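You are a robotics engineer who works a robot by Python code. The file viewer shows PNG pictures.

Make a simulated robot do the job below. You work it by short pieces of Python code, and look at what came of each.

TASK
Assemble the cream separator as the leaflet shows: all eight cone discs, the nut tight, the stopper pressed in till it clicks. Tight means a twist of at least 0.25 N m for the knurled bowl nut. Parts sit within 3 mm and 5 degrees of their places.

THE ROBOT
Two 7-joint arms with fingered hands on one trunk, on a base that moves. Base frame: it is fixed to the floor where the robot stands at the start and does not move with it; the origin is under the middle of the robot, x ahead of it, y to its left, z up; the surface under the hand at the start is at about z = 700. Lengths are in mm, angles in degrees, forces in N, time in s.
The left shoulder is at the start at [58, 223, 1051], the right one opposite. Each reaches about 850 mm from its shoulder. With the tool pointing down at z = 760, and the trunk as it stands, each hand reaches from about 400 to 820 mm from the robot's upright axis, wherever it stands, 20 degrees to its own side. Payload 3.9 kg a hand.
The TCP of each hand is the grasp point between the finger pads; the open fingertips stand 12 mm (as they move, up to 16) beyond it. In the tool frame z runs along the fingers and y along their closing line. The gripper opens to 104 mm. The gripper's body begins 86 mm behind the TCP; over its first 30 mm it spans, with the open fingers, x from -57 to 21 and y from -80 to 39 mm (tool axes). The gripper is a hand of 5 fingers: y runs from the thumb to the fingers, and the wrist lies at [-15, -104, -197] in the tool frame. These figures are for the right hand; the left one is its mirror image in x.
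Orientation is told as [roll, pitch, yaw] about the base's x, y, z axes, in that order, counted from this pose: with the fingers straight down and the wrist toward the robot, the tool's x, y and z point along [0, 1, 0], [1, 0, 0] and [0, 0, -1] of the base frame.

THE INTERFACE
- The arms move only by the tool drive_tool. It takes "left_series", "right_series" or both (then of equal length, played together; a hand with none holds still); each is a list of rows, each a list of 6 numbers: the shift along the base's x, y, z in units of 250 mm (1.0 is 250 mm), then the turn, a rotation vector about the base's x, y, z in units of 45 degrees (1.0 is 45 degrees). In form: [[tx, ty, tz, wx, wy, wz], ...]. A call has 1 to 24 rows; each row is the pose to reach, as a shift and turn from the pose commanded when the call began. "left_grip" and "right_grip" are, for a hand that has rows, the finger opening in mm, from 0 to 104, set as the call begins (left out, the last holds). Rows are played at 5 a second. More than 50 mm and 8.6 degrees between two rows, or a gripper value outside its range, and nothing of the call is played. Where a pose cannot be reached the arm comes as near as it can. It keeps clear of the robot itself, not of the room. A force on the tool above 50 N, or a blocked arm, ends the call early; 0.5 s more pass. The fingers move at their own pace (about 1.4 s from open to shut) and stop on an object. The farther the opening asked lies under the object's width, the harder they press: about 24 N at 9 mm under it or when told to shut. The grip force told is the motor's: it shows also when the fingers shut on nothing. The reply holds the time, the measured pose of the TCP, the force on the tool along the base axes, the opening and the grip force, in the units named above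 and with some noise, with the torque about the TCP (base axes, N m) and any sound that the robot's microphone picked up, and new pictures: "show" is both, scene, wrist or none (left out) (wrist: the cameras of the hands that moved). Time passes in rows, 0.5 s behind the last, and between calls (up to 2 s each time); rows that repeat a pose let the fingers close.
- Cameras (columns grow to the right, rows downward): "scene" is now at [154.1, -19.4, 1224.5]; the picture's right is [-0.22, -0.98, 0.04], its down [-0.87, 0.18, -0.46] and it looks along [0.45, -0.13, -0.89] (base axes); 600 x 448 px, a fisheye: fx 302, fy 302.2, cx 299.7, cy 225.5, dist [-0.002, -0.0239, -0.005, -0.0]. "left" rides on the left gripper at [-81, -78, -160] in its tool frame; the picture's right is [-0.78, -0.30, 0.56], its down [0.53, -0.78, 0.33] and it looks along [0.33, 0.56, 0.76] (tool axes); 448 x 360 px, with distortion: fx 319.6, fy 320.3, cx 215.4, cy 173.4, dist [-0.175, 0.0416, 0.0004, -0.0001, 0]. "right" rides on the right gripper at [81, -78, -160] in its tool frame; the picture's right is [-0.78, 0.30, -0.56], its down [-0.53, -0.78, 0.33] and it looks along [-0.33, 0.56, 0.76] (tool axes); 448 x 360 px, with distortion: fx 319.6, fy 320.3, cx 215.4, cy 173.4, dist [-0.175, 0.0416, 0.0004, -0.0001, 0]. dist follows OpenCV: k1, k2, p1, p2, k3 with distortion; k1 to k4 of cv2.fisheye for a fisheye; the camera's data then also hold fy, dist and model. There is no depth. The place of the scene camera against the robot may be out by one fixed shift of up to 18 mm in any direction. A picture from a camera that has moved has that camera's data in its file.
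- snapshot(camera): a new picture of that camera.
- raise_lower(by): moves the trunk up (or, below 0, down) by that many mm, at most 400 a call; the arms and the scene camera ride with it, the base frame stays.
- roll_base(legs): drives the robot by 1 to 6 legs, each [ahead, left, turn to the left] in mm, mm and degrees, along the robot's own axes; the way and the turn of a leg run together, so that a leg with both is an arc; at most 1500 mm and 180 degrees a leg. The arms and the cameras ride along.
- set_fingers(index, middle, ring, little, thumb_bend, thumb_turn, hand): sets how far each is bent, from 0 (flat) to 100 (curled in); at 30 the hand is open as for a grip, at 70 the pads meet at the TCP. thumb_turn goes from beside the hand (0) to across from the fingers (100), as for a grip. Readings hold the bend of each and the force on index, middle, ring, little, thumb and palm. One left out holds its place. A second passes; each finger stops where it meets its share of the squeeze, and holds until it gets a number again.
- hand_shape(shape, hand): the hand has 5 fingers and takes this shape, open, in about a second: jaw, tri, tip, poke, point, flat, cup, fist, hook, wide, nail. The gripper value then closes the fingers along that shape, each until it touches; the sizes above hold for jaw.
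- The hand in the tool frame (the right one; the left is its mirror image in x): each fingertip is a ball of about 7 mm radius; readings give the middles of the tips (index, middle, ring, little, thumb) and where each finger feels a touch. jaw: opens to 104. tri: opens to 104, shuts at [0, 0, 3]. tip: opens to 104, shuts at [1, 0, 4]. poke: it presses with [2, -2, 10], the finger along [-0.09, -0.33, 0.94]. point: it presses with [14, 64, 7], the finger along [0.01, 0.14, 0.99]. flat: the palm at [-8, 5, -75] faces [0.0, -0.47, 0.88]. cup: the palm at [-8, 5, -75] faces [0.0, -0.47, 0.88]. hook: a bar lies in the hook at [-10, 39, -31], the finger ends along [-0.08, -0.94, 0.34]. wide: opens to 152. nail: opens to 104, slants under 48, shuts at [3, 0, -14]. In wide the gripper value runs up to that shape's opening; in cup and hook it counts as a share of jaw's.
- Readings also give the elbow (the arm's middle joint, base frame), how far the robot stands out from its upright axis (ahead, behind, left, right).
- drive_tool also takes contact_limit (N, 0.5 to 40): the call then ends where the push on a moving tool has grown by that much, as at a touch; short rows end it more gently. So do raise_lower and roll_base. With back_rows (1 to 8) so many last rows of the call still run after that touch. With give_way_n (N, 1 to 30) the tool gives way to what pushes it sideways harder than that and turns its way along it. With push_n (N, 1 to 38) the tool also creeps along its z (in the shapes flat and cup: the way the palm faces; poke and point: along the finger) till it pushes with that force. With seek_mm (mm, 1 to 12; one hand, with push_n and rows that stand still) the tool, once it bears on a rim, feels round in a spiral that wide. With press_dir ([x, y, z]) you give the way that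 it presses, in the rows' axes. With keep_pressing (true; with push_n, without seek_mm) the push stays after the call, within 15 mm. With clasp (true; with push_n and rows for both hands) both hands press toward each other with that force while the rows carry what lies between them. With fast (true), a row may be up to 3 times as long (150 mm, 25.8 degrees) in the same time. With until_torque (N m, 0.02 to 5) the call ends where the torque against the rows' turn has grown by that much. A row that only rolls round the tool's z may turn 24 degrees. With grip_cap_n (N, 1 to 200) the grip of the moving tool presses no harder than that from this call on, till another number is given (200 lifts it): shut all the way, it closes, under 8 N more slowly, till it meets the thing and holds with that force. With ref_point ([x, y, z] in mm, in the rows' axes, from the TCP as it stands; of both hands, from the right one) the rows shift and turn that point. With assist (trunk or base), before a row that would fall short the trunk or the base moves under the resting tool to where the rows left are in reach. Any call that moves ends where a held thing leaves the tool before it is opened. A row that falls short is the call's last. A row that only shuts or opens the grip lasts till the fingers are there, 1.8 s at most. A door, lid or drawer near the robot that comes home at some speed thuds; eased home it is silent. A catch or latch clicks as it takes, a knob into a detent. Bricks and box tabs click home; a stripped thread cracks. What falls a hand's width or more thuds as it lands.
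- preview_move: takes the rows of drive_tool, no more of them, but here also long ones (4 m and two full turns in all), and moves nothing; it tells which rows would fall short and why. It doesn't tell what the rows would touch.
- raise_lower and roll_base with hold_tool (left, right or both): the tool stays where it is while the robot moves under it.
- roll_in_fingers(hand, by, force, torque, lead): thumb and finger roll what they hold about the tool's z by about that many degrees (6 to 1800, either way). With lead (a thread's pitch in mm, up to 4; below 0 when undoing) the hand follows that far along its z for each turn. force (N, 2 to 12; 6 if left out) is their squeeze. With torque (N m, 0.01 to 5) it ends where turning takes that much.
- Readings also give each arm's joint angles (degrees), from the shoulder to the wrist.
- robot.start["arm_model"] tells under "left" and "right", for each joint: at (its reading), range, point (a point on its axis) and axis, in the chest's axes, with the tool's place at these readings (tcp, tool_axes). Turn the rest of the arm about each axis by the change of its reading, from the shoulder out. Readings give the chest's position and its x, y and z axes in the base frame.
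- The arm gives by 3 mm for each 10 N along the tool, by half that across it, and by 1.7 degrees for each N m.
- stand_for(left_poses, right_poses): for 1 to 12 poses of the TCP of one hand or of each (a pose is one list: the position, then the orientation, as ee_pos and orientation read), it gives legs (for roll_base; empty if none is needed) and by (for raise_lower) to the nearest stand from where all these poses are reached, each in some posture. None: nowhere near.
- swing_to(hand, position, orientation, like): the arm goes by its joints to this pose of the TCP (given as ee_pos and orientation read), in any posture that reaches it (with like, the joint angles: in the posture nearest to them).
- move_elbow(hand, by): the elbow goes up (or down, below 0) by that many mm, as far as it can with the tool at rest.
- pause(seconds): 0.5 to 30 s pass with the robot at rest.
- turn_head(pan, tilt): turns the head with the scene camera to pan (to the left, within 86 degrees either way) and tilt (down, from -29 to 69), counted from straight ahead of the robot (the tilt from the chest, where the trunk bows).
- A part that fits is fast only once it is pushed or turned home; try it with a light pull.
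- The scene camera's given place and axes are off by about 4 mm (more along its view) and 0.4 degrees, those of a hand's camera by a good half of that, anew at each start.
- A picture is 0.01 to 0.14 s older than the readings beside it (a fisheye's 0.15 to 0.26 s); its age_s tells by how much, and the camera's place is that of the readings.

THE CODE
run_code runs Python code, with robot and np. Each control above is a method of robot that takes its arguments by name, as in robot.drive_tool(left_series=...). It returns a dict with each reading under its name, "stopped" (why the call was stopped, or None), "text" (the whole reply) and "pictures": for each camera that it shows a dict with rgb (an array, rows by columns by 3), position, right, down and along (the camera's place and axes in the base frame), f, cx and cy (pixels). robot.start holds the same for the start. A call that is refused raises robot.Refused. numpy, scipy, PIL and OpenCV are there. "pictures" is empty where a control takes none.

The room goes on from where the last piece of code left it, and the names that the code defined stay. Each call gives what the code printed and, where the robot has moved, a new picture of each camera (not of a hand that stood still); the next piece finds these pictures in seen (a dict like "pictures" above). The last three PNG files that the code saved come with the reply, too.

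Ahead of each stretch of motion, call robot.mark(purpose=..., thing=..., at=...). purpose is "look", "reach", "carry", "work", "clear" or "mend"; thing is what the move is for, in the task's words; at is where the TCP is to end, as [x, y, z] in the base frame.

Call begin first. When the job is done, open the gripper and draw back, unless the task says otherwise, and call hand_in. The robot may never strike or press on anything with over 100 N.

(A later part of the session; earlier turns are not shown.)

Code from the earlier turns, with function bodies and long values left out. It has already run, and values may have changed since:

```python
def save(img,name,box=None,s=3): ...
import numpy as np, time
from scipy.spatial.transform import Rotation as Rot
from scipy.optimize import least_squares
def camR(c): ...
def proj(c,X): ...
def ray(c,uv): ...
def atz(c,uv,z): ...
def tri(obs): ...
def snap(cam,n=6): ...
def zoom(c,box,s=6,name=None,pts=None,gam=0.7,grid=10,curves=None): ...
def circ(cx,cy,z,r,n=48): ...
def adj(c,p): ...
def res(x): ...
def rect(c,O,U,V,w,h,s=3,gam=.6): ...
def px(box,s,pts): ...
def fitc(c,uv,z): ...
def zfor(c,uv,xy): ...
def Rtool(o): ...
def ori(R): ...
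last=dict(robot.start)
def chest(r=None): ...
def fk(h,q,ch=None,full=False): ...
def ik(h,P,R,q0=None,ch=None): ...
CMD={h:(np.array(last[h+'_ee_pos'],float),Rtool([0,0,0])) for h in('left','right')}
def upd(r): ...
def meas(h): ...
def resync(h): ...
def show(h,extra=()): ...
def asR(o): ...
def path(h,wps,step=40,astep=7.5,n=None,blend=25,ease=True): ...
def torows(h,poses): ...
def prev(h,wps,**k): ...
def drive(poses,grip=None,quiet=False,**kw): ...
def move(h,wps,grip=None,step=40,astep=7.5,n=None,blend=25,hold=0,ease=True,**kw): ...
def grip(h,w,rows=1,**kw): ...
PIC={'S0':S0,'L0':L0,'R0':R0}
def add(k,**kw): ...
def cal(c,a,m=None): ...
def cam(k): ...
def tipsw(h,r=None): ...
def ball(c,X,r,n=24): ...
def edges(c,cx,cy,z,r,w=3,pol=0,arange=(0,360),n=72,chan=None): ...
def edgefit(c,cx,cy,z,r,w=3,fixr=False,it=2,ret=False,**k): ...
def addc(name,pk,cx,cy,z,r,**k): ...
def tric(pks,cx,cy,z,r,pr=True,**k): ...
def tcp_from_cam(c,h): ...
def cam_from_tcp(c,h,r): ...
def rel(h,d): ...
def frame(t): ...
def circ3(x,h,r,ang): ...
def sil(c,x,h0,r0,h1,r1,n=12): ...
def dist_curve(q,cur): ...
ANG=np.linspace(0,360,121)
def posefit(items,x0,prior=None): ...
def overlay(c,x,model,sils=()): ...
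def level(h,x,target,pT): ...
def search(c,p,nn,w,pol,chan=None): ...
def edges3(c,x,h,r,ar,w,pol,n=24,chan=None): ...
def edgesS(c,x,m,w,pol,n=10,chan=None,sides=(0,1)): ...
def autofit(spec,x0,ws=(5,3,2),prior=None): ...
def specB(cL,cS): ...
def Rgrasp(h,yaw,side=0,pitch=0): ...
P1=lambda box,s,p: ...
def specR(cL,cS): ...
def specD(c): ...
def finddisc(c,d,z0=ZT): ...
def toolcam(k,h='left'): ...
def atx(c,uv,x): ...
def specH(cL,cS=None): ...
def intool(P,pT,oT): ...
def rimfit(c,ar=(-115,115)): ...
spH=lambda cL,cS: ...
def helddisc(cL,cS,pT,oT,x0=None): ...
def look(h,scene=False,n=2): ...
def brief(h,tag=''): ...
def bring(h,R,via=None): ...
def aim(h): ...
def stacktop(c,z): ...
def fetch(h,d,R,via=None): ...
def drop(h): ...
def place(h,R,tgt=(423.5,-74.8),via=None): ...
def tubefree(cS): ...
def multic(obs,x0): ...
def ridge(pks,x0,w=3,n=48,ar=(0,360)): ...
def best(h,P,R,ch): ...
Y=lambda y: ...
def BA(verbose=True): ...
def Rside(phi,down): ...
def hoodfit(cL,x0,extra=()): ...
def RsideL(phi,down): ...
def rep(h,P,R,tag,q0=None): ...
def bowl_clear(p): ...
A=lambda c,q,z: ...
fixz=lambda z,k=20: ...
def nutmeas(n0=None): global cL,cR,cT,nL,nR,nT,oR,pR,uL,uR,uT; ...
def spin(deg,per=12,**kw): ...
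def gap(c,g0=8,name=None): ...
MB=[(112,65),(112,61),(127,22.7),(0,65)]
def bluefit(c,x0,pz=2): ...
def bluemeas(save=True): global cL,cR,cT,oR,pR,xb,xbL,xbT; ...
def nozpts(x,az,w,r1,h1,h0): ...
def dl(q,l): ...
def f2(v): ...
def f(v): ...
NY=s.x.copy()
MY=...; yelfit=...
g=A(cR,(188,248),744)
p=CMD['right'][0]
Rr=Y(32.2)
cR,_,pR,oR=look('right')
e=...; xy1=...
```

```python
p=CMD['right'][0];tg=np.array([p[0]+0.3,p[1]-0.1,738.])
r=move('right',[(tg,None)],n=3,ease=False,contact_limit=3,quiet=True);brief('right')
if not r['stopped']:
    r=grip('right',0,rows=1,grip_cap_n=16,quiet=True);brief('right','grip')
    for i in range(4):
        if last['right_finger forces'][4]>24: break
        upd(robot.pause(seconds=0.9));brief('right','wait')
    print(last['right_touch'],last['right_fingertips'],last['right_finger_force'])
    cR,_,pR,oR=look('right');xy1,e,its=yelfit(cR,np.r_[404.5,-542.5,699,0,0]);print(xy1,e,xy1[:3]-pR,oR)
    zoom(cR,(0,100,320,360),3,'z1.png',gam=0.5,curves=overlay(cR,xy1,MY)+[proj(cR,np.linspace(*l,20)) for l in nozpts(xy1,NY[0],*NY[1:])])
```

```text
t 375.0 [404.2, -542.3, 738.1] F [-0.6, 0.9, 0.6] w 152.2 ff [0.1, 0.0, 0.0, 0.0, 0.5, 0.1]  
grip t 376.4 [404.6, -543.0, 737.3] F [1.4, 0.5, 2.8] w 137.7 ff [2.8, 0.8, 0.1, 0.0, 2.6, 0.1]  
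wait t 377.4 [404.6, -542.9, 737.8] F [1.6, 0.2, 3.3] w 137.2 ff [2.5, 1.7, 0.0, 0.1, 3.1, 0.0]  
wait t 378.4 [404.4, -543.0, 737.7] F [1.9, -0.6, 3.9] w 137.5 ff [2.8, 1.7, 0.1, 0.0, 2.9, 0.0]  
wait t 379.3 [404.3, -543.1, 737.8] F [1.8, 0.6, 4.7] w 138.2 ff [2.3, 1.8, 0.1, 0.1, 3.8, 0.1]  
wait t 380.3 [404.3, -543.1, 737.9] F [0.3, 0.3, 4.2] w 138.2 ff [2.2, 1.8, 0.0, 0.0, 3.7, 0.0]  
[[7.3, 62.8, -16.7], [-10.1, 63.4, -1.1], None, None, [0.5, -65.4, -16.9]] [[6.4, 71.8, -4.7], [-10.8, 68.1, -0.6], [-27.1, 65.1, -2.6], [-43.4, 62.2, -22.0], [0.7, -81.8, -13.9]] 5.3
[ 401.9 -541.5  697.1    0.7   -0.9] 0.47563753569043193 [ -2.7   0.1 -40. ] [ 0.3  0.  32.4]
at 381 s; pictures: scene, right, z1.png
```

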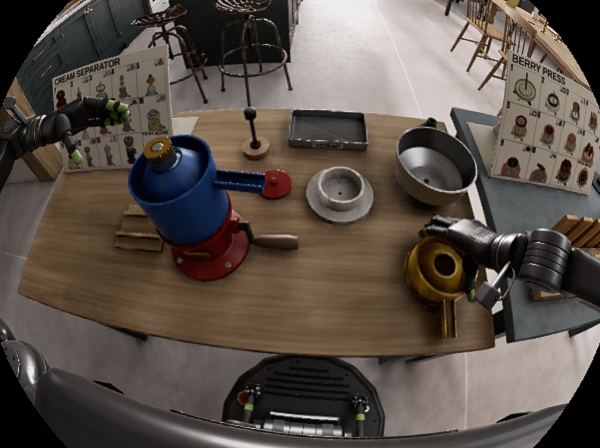

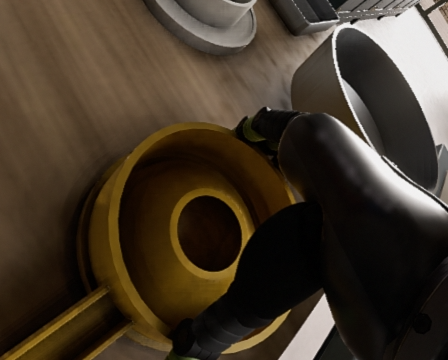

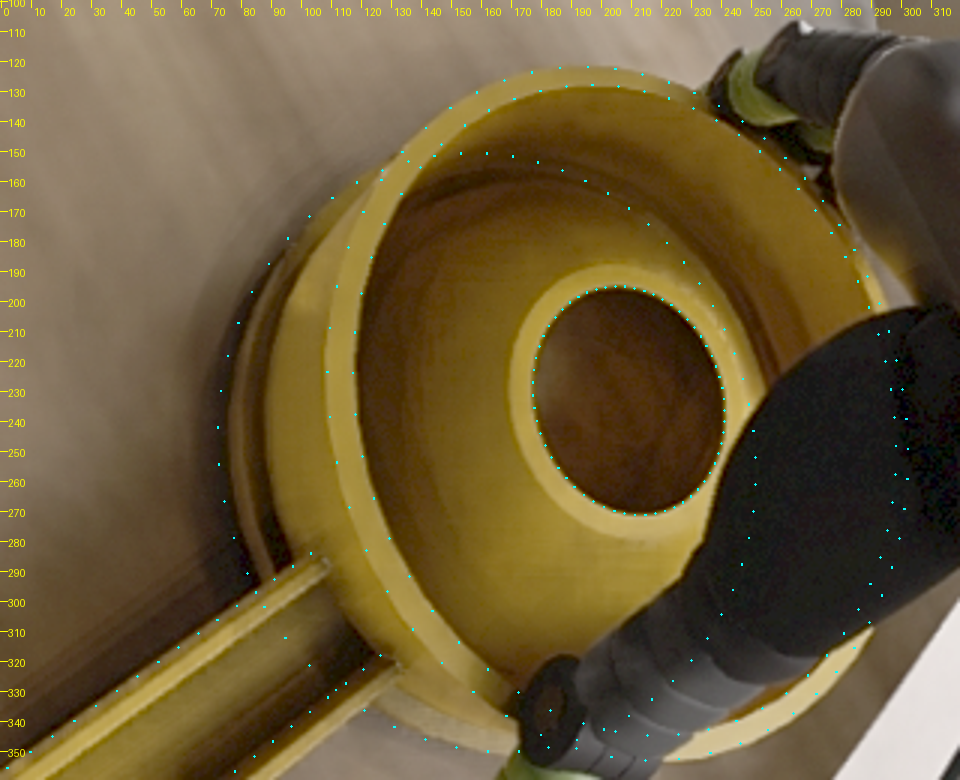

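```python
p=CMD['right'][0]
r=drive({'right':[(p+[-0.6,-0.3,2],CMD['right'][1]),(p+[-1.0,-0.6,4],CMD['right'][1])]+[(p+[-1.0,-0.6,4],CMD['right'][1])]*3},{'right':0},grip_cap_n=16,quiet=True);brief('right','up')
for i in range(2):
    if last['right_finger forces'][4]>22: break
    upd(robot.pause(seconds=0.8));brief('right','wait')
print(last['right_touch'],last['right_fingertips'],last['right_finger_force'],last['right_bend'])
cR,_,pR,oR=look('right');xy1,e,its=yelfit(cR,np.r_[403,-542.5,698,0,0]);print(xy1,e,xy1[:3]-pR,oR)
```

```text
up t 383.6 [403.6, -543.6, 741.2] F [0.8, 0.7, 0.5] w 138.1 ff [1.3, 1.5, 0.0, 0.0, 2.3, 0.0]  
wait t 384.5 [403.6, -543.6, 741.2] F [0.8, 0.7, 1.5] w 138.0 ff [1.3, 1.4, 0.0, 0.1, 2.1, 0.1]  
wait t 385.3 [403.7, -543.6, 741.2] F [0.5, -0.1, 1.7] w 138.0 ff [1.1, 1.3, 0.0, 0.1, 2.0, 0.0]  
[[6.9, 61.4, -16.4], [-8.8, 62.2, -0.9], None, None, [1.2, -66.8, -13.8]] [[6.9, 70.0, -4.5], [-10.8, 68.1, -0.6], [-27.1, 65.1, -2.6], [-43.4, 62.2, -22.0], [0.3, -80.2, -13.0]] 4.8 [23.0, 25.0, 26.0, 24.0, 0.0, 100.0]
[ 401.5 -541.9  700.7    0.1   -1.2] 0.5458964705831512 [ -2.9   0.4 -41.7] [ 0.2  0.1 32.3]
at 386 s; pictures: scene
```

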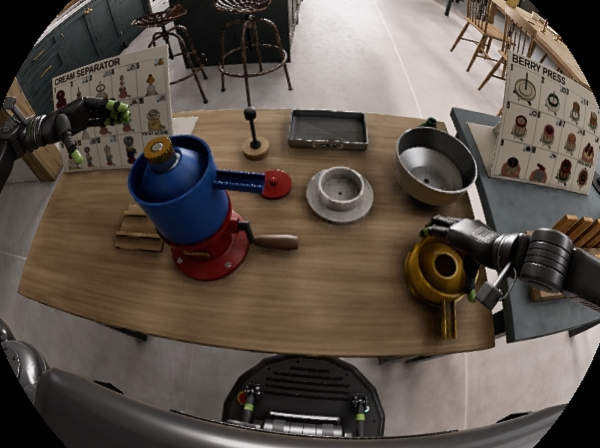

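```python
upd(robot.set_fingers(index=50,middle=50,ring=50,thumb_bend=50,hand='right'));brief('right','set')
print(last['right_touch'],last['right_fingertips'],last['right_finger_force'],last['right_bend'])
cR,_,pR,oR=look('right');xy1,e,its=yelfit(cR,np.r_[402,-542,699,0,0]);print(xy1,e,xy1[:3]-pR,oR)
```

```text
set t 388.7 [402.6, -543.9, 743.2] F [0.5, -1.0, 2.6] w 132.4 ff [1.7, 3.5, 4.2, 0.0, 9.9, 0.1]  
[[5.8, 59.3, -14.4], [-9.4, 59.2, 0.6], [-27.3, 54.1, -0.5], None, [-3.4, -69.6, -12.9]] [[5.9, 68.6, -1.4], [-12.2, 63.8, -0.3], [-29.9, 57.8, -0.5], [-43.4, 62.2, -22.0], [-2.7, -79.2, -10.1]] 9.5 [25.0, 27.0, 31.0, 24.0, 0.0, 100.0]
[ 398.2 -541.4  698.9    2.7   -0.3] 1.0118009524836862 [ -5.    2.3 -42.8] [ 0.2  0.3 32.5]
at 389 s; pictures: scene, right
```

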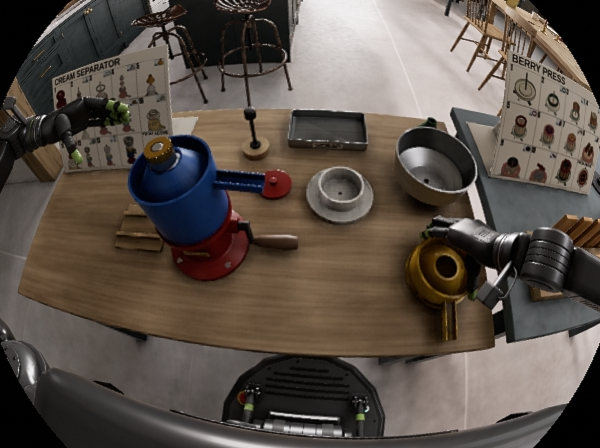

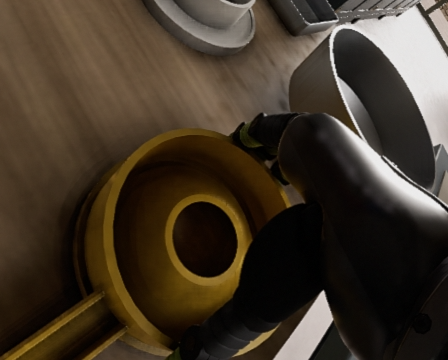

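```python
upd(robot.pause(seconds=0.5));brief('right','wait')
print(last['right_touch'],last['right_fingertips'],last['right_finger_force'],last['right_bend'],last['right_mean force'],last['right_wrist_torque'])
cR,_,pR,oR=look('right');g=A(cR,(205,238),744);xy1,e,its=yelfit(cR,np.r_[g[:2],699,0,0]);print(xy1,e,xy1[:3]-pR,oR)
zoom(cR,(0,100,320,360),3,'z1.png',gam=0.5,curves=overlay(cR,xy1,MY)+[proj(cR,np.linspace(*l,20)) for l in nozpts(xy1,NY[0],*NY[1:])])
PIC['T62']=snap('scene',3);zoom(cam('T62'),(390,200,520,345),6,'z2.png',gam=0.5)
```

```text
wait t 391.5 [402.5, -543.8, 743.3] F [0.6, -1.5, 3.4] w 132.3 ff [1.7, 3.5, 4.4, 0.1, 9.8, 0.0]  
[[6.1, 59.2, -13.8], [-10.4, 59.1, 0.3], [-28.1, 53.3, -0.6], None, [-2.7, -69.1, -12.7]] [[5.9, 68.6, -1.4], [-12.2, 63.8, -0.3], [-29.9, 57.8, -0.5], [-43.4, 62.2, -22.0], [-2.7, -79.2, -10.1]] 9.5 [25.0, 27.0, 31.0, 24.0, 0.0, 100.0] [0.34, -0.54, 2.46] [-0.12, 0.19, 0.1]
[ 397.7 -545.4  698.3    0.8   -0.9] 0.5069144184620727 [ -5.6  -1.7 -43.3] [ 0.2  0.3 32.5]
at 393 s; pictures: scene, z1.png, z2.png
```

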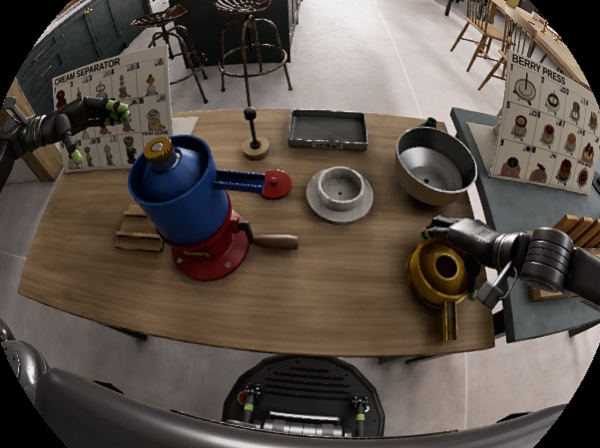

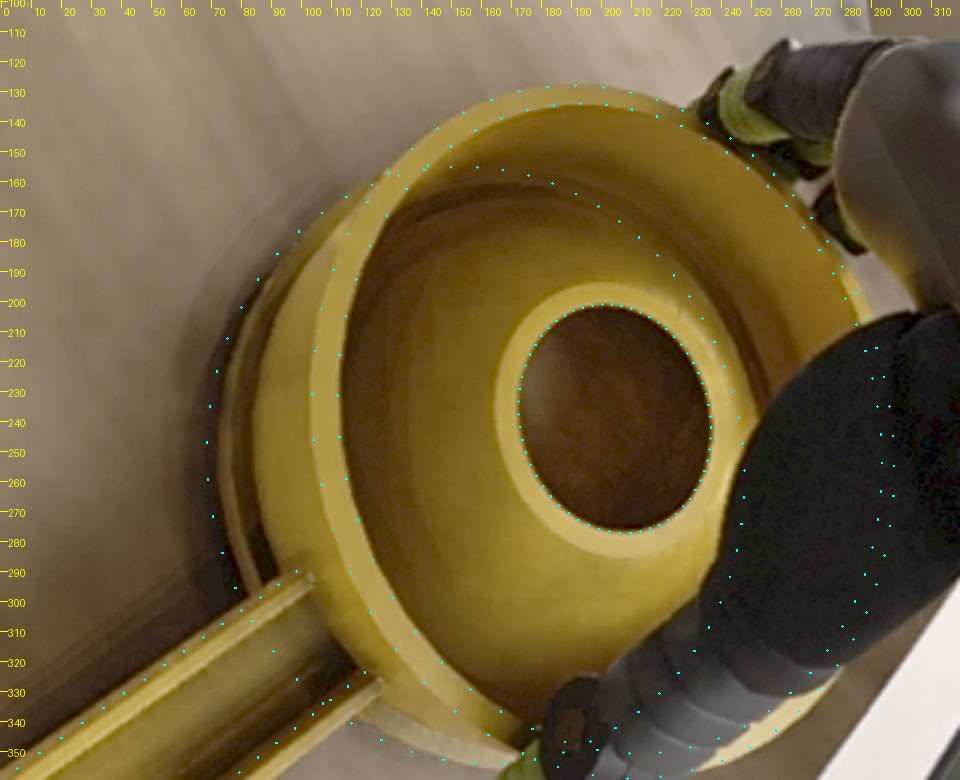

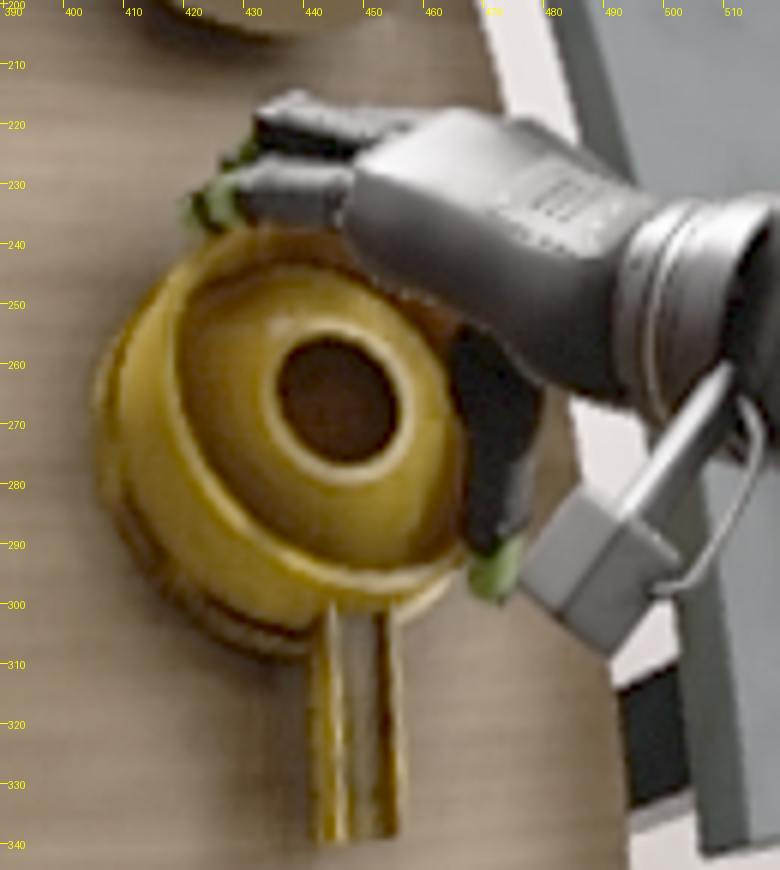

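```python
upd(robot.set_fingers(index=19,middle=20,ring=24,hand='right'));brief('right','back')
print(last['right_fingertips'],last['right_bend'])
upd(robot.set_fingers(thumb_bend=55,hand='right'));brief('right','thumb')
print(last['right_touch'],last['right_fingertips'],last['right_finger_force'],last['right_bend'])
cR,_,pR,oR=look('right')
```

```text
back t 396.4 [400.6, -544.0, 742.5] F [-1.5, -0.2, 1.6] w 138.6 ff [0.0, 0.0, 0.0, 0.0, 2.3, 0.0]  
[[7.2, 74.7, -6.6], [-11.7, 76.1, -2.5], [-30.7, 68.3, -3.2], [-43.4, 62.2, -22.0], [-2.3, -77.9, -9.5]] [20.0, 20.0, 24.0, 24.0, 0.0, 100.0]
thumb t 397.7 [402.6, -543.2, 743.3] F [0.1, 0.9, 1.7] w 132.8 ff [2.9, 0.0, 3.0, 0.0, 5.4, 0.0]  
[[6.0, 69.2, -13.3], None, [-30.4, 63.5, -13.3], None, [-12.6, -60.4, -13.0]] [[5.6, 75.7, -7.1], [-11.5, 75.8, -2.4], [-31.3, 69.0, -3.1], [-43.4, 62.2, -22.0], [-15.8, -70.6, -4.7]] 5.4 [18.0, 20.0, 23.0, 24.0, 16.0, 100.0]
at 398 s; pictures: scene
```

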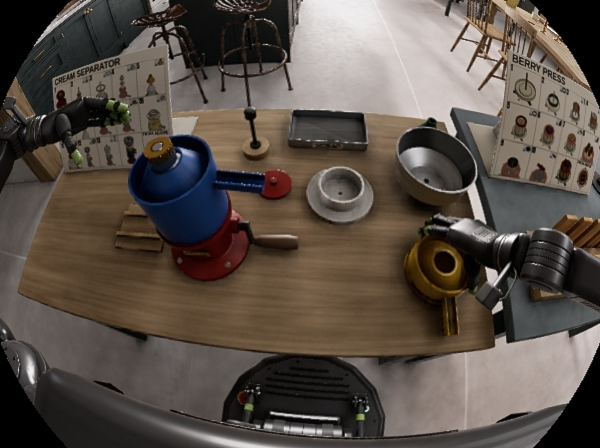

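```python
resync('right')
r=grip('right',0,rows=3,grip_cap_n=200,quiet=True);brief('right','grip')
print(last['right_touch'],last['right_fingertips'],last['right_finger_force'],last['right_bend'])
if last['right_finger forces'][4]<22:
    upd(robot.pause(seconds=1.0));brief('right','wait')
    print(last['right_touch'],last['right_fingertips'],last['right_finger_force'],last['right_bend'],last['right_mean force'])
cR,_,pR,oR=look('right');zoom(cR,(0,100,320,360),3,'z1.png',gam=0.5)
```

```text
grip t 401.0 [402.1, -543.1, 743.0] F [-1.9, 0.3, 3.0] w 121.0 ff [16.8, 11.4, 7.4, 0.1, 35.7, 0.1]  
[[8.7, 67.9, -13.3], [-8.9, 68.3, -2.8], [-27.2, 63.1, -10.1], None, [-9.3, -59.1, -13.7]] [[8.6, 72.2, -6.2], [-10.6, 72.3, -1.8], [-28.0, 66.9, -3.3], [-44.1, 60.5, -21.2], [-11.5, -68.1, -3.5]] 24.5 [22.0, 23.0, 25.0, 27.0, 0.0, 100.0]
at 401 s; pictures: scene, right, z1.png
```

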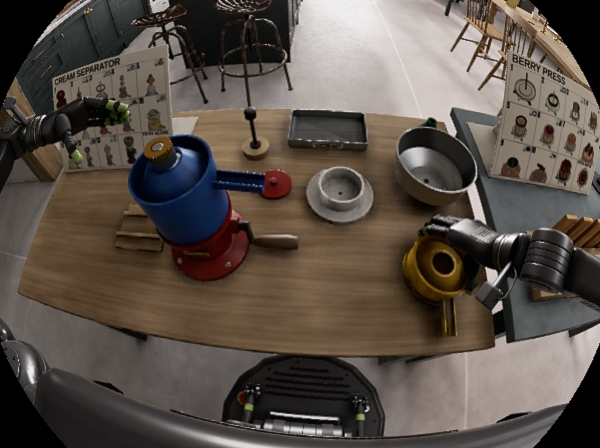

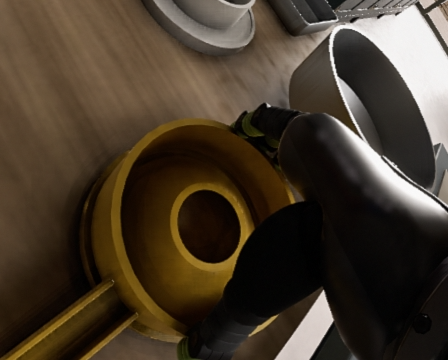

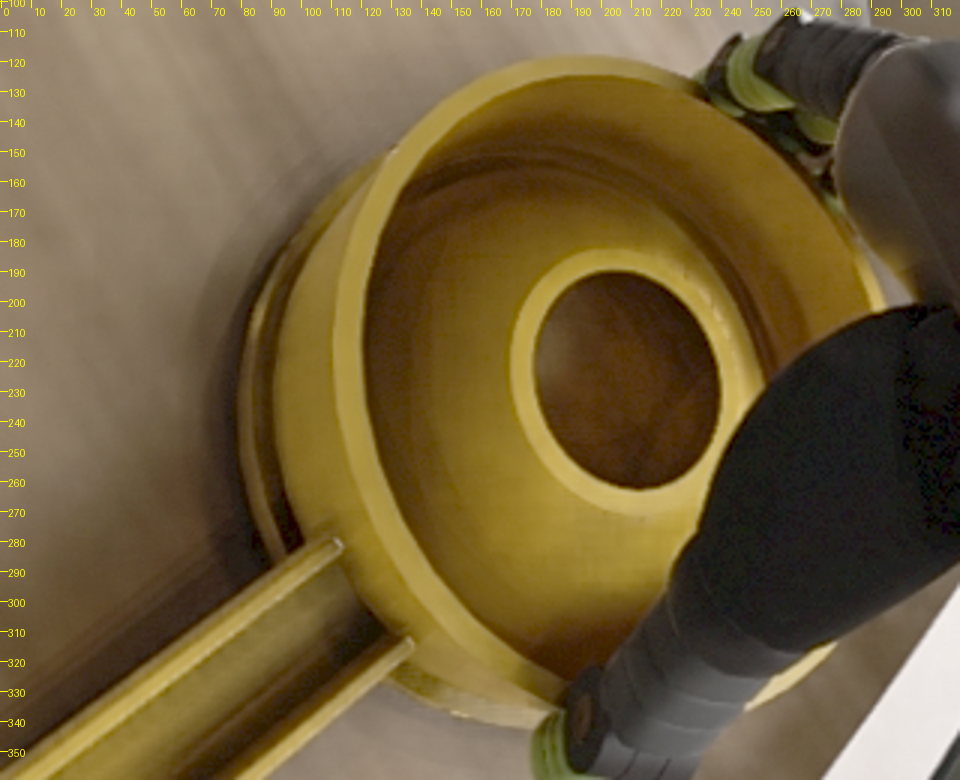

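```python
robot.mark(purpose='carry',thing='yellow spout',at=[426,-90,965])
p=CMD['right'][0]
r=move('right',[(p+[0,0,34],None)],n=3,quiet=True);brief('right','lift');print(last['right_touch'])
cR,_,pR,oR=look('right');g=A(cR,(209,226),pR[2]);xy1,e,its=yelfit(cR,np.r_[g[:2],pR[2]-45,0,0]);print(xy1,e,xy1[:3]-pR,oR)
def yelbear(c,x,az0):
    # bright top edges of the nozzle's two walls
    best_=[]
    G=c['rgb'].astype(float).mean(2)
    from scipy.ndimage import map_coordinates
    for az in np.arange(az0-8,az0+8.01,0.2):
        u,v,a=frame(x[3:5]);s_=0
        for l in nozpts(np.zeros(3),az,10.2,134,29.5,33.5):
            P=np.linspace(*l,30)[1:17];P=x[:3]+P[:,:1]*u+P[:,1:2]*v+P[:,2:]*a;q=proj(c,P);ok=(q[:,0]>1)&(q[:,1]<358)&(q[:,0]<446)
            s_+=map_coordinates(G,[q[ok,1],q[ok,0]],order=1).mean()
        best_.append((s_,az))
    return max(best_)[1]
azy=yelbear(cR,xy1,183);print('bearing',azy,'rel',azy-oR[2])
zoom(cR,(0,100,320,360),3,'z1.png',gam=0.5,curves=overlay(cR,xy1,MY)+[proj(cR,np.linspace(*l,20)) for l in nozpts(xy1,azy,10.2,134,29.5,33.5)])
```

```text
lift t 402.5 [403.3, -542.6, 776.9] F [-0.2, -0.3, -1.8] w 123.7 ff [16.1, 12.3, 7.4, 0.0, 35.8, 0.1]  
[[9.5, 68.0, -12.9], [-9.2, 68.5, -0.7], [-27.0, 62.5, -10.3], None, [-10.5, -60.3, -12.9]]
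[ 407.9 -543.3  731.3   -1.4    1.5] 0.4910116900536621 [  4.3   0.4 -43.9] [ 0.3 -0.1 32.3]
bearing 187.3999999999993 rel 155.1321909012143
at 403 s; pictures: scene, right, z1.png
```

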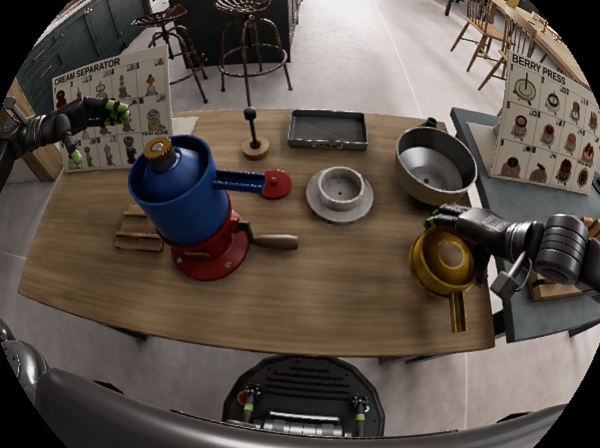

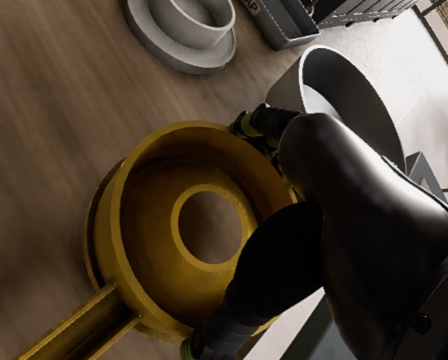

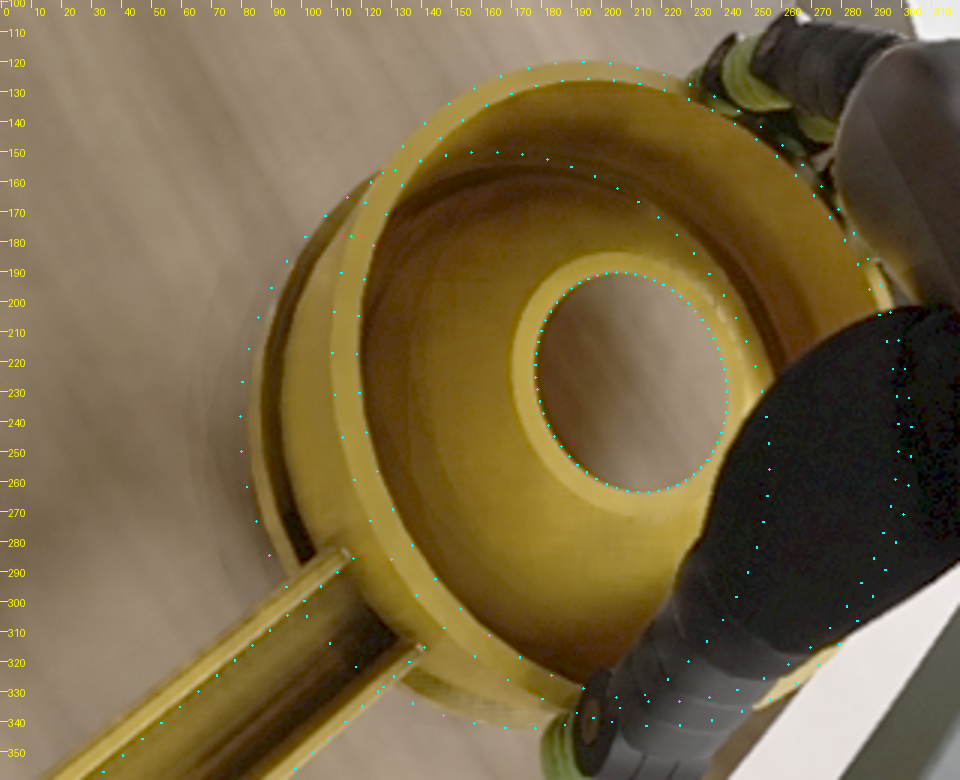

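```python
ks=[k for k in PIC if k[0]=='R'][-12:]
for k in ks: print(k,tcp_from_cam(PIC[k],'right')[0],end='; ')
print()
kA=[k for k in ks if abs(tcp_from_cam(PIC[k],'right')[0][2]-815.9)<1][0];kB=[k for k in ks if abs(tcp_from_cam(PIC[k],'right')[0][2]-760.9)<1][0]
cA,cB=cam(kA),cam(kB);print(kA,kB)
data=[]
for c,x0 in((cA,np.r_[413.6,-538.6,699.1,0,0]),(cB,np.r_[404.5,-542.5,699.2,0,0])):
    data.append((c,x0,[edges3(c,x0,58,65,(-110,40),2.5,0,n=30),edges3(c,x0,58,61,(-140,40),2.5,0,n=30),edges3(c,x0,45,22.7,(-180,180),2.5,0,n=30)]))
def f(v):
    r=[]
    for i,(c,x0,qs) in enumerate(data):
        x=np.r_[v[3*i:3*i+3],0,0]
        for q,(h,rr) in zip(qs,[(58,v[6]),(58,v[7]),(v[8],v[9])]): r+=list(dist_curve(q,proj(c,circ3(x,h,rr,ANG))))
        r+=[(x[2]-699)*2]
    return np.array(r)
s=least_squares(f,np.r_[413.6,-538.6,699,404.5,-542.5,699,65,61,45,22.7],loss='soft_l1',f_scale=0.4);np.set_printoptions(precision=2);print(s.x,np.sqrt(np.mean(s.fun**2)));np.set_printoptions(precision=1)
YR=s.x[6:];xA=np.r_[s.x[:3],0,0];xB=np.r_[s.x[3:6],0,0]
zoom(cA,(0,265,130,360),8,'z1.png',gam=0.6);zoom(cB,(0,265,160,360),7,'z2.png',gam=0.6);zoom(cR,(0,265,160,360),7,'z3.png',gam=0.6)
```

```text
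R112 [ 414.  -540.3  815.9]; R114 [ 413.8 -538.5  737.8]; R115 [ 413.  -539.8  753.5]; R116 [ 412.2 -539.4  756.8]; R117 [ 404.  -542.3  760.9]; R118 [ 404.5 -541.6  737.2]; R119 [ 404.4 -542.3  742.5]; R120 [ 403.2 -543.7  741.7]; R121 [ 403.3 -543.7  741.6]; R122 [ 403.7 -542.1  742.6]; R123 [ 403.1 -541.5  740.7]; R124 [ 403.5 -543.7  775.2]; 
R112 R117
[ 413.32 -538.6   698.92  405.04 -542.77  699.11   65.62   60.98   43.89   22.79] 0.1475883502335897
at 403 s; pictures: z1.png, z2.png, z3.png
```

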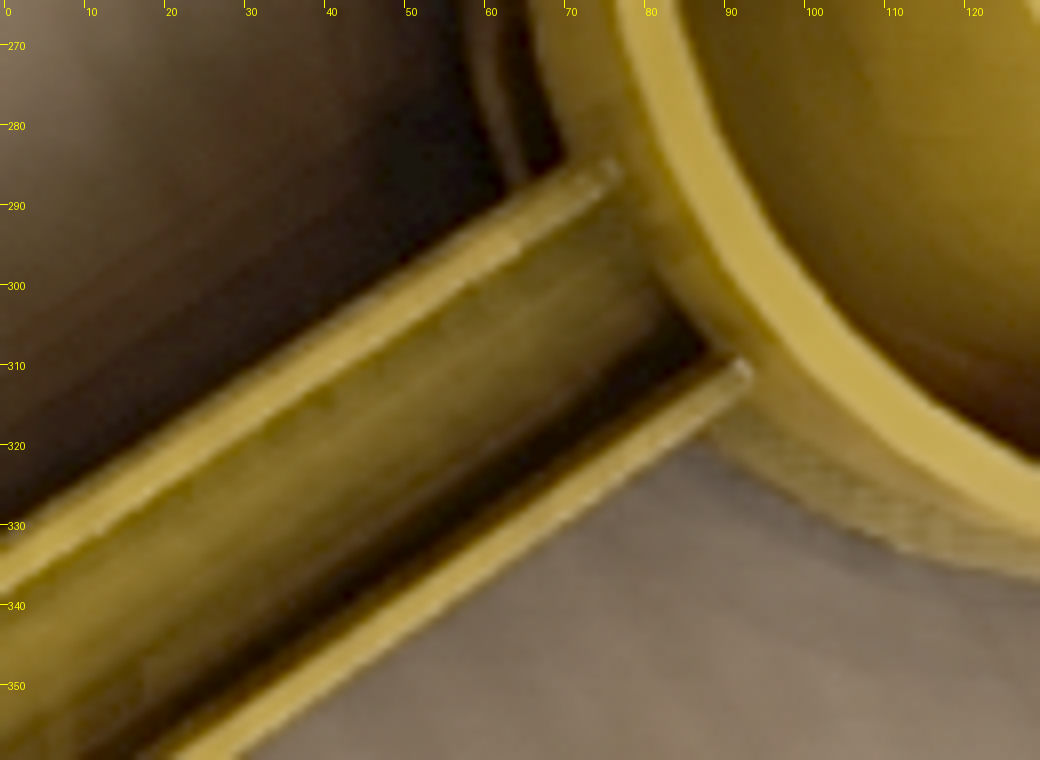

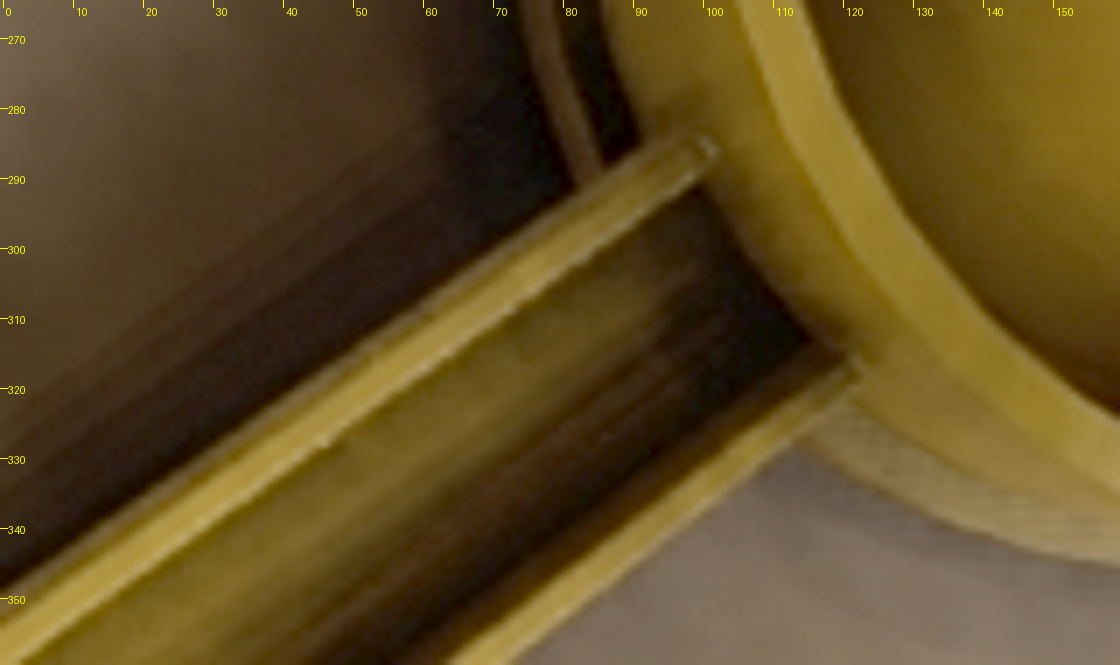

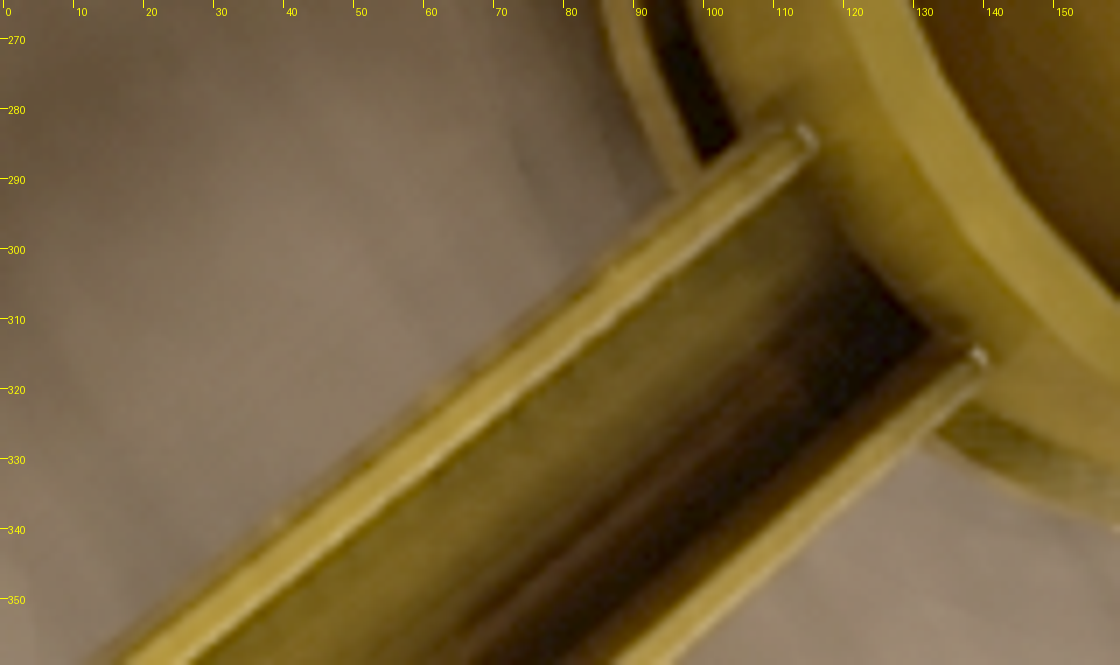

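```python
MY=[(58,65.6),(58,61),(43.9,22.8),(0,69.5)]
def yelfit(c,x0,pz=2):
    return autofit([(c,('c',58,65.6),(-110,40),0),(c,('c',58,61),(-130,40),0),(c,('c',43.9,22.8),(-180,100),0)],x0,ws=(4,2.5,2),prior=lambda x:[(x[2]-x0[2])*pz*.05,x[3]*.05,x[4]*.05])
xy1,e,its=yelfit(cR,xy1);print(xy1,e,xy1[:3]-pR)
def noz3(x,az,w,r1,h1,h0):
    u,v,a=frame(x[3:5]);return [np.array([x[:3]+P[0]*u+P[1]*v+P[2]*a for P in np.linspace(*l,30)]) for l in nozpts(np.zeros(3),az,w,r1,h1,h0)]
obs=[(cA,xA,[(75.5,285.6),(40,309.8),(2,335)],[(92.3,310.8),(60,334),(27,357.5)]),
     (cB,xB,[(100.5,285.6),(50,321.5),(2,355.8)],[(121.5,316),(95,337.8),(69,358.5)]),
     (cR,xy1,[(114.8,284),(70,321),(23,358.5)],[(139.3,315.3),(116,337.5),(94,358.5)])]
def f(v):
    r=[]
    for i,(c,x,qr,ql) in enumerate(obs):
        L,R=noz3(x,v[i],v[3],134,v[4],v[5]);L=proj(c,L[:22]);R=proj(c,R[:22])
        r+=list(dist_curve(np.array(qr),R))+list(dist_curve(np.array(ql),L))+list((R[0]-qr[0])*.5)+list((L[0]-ql[0])*.5)
    return np.array(r)
s=least_squares(f,[183,183,187,10.2,29.5,33.5]);print(s.x,np.sqrt(np.mean(s.fun**2)));azy=s.x[2];NYM=s.x[3:]
# desired hand pose: level the part, turn it to the crank
a=frame(xy1[3:5])[2];ax=np.cross(a,[0,0,1.]);Rc=Rot.from_rotvec(ax).as_matrix();Rz=Rot.from_euler('z',272.7-azy,degrees=True).as_matrix()
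RY=Rz@Rc@CMD['right'][1];offY=Rz@Rc@(xy1[:3]-pR);print(ori(RY),offY)
top=np.array([426.6,-90.6,992])-offY;print(top)
wr=[([408,-530,850],Y(36)),([416,-440,950],Y(60)),([424,-260,1036],Y(98)),(top,RY)]
pv=prev('right',wr,step=34,blend=40)
if 'every row is in reach' in pv['text'] and np.hypot(*xy1[3:5])<6:
    r=move('right',wr,step=34,blend=40,quiet=True);brief('right','over')
```

```text
[ 409.3 -544.   731.    -2.2    2.2] 0.21757460254398886 [  5.8  -0.3 -44.2]
[180.3 180.5 183.6   9.1  93.7  49.3] 4.515553682167842
[  3.1   0.8 121.2] [ -1.3   4.1 -44.4]
[ 427.9  -94.7 1036.4]
every row is in reach
right fingertips at the last pose, as now bent (base frame): [[382.0, -37.0, 1040.0], [399.0, -28.0, 1034.0], [417.0, -23.0, 1035.0], [435.0, -20.0, 1052.0], [473.0, -146.0, 1039.0]]
over t 409.3 [429.4, -93.4, 1035.6] F [-0.5, 0.6, -1.8] w 123.2 ff [11.4, 12.8, 9.0, 0.1, 32.2, 0.0]
at 409 s; pictures: scene, right
```

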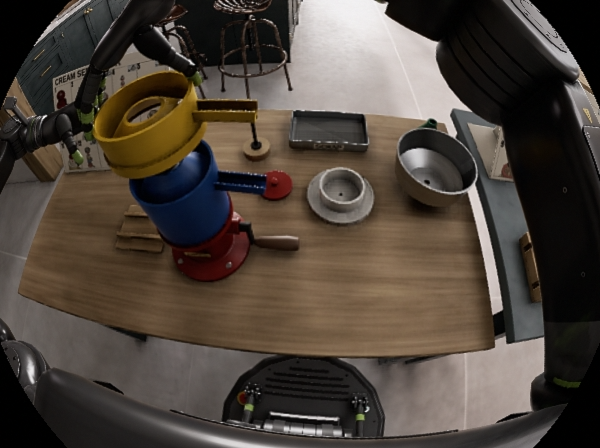

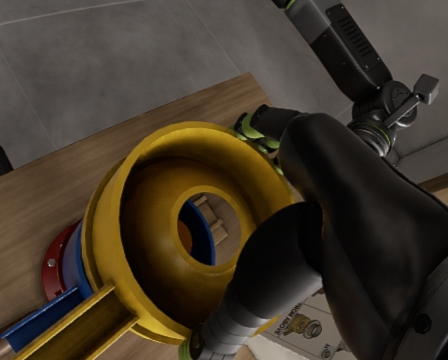

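```python
def dpoly(q,l):
    d=np.linalg.norm(l-np.array(q),axis=1);i=int(np.clip(d.argmin(),0,len(l)-2));return dl(q,l[i:i+2])
def f(v):
    r=[]
    for i,(c,x,qr,ql) in enumerate(obs):
        L,R=noz3(x,v[i],v[3],134,v[4],v[5]);L=proj(c,L[:25]);R=proj(c,R[:25])
        r+=[dpoly(q,R) for q in qr]+[dpoly(q,L) for q in ql]+list((R[0]-qr[0])*.5)+list((L[0]-ql[0])*.5)
    return np.r_[r,(v[5]-v[4]-6.2)*.5]
s=least_squares(f,[183,183,187,10.2,28,34]);print(s.x,np.sqrt(np.mean(s.fun**2)),s.fun);NYM=s.x[3:]
cR,_,pR,oR=look('right');cL,_,pT,oT=look('left');PIC['T63']=snap('scene',3);cT=cam('T63')
xy2,e,its=yelfit(cR,np.r_[pR+offY,0,0]);print(xy2,e,xy2[:3]-pR,oR,CMD['right'][0],last['right_ee_pos'])
xbl=np.r_[426.6,-90.6,818.6,0,0]
zoom(cR,(0,220,170,360),6,'z1.png',gam=0.6,curves=[proj(cR,l) for l in noz3(xy2,272.7,NYM[0],134,*NYM[1:])+noz3(xbl,272.7,10.2,135,85.9,92.1)]+overlay(cR,xbl,MB))
zoom(cT,(80,60,300,260),5,'z2.png',gam=0.6,curves=[proj(cT,l) for l in noz3(xy2,272.7,NYM[0],134,*NYM[1:])+noz3(xbl,272.7,10.2,135,85.9,92.1)]+overlay(cT,xbl,MB)+overlay(cT,xy2,MY))
zoom(cL,(260,110,448,330),4,'z3.png',gam=0.6,curves=overlay(cL,xbl,MB)+overlay(cL,xy2,MY))
```

```text
[183.  184.2 187.3  10.9  26.6  33.1] 0.4327552944686227 [-0.3 -0.5 -0.1  0.   0.3  0.5  0.4 -0.5  0.5 -0.4 -0.8  0.   0.5  0.2 -0.2 -0.2 -0.1 -0.4  0.4 -0.2 -0.3 -0.1  1.1  0.3 -0.3 -1.1 -0.  -0.2  0.4 -0.2  0.2]
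[428.2 -91.8 990.5   1.6   1.7] 0.2157418667787956 [ -2.    1.2 -44.2] [  3.3   0.4 121.4] [ 427.9  -94.7 1036.4] [429.4, -93.4, 1035.6]
at 412 s; pictures: z1.png, z2.png, z3.png
```

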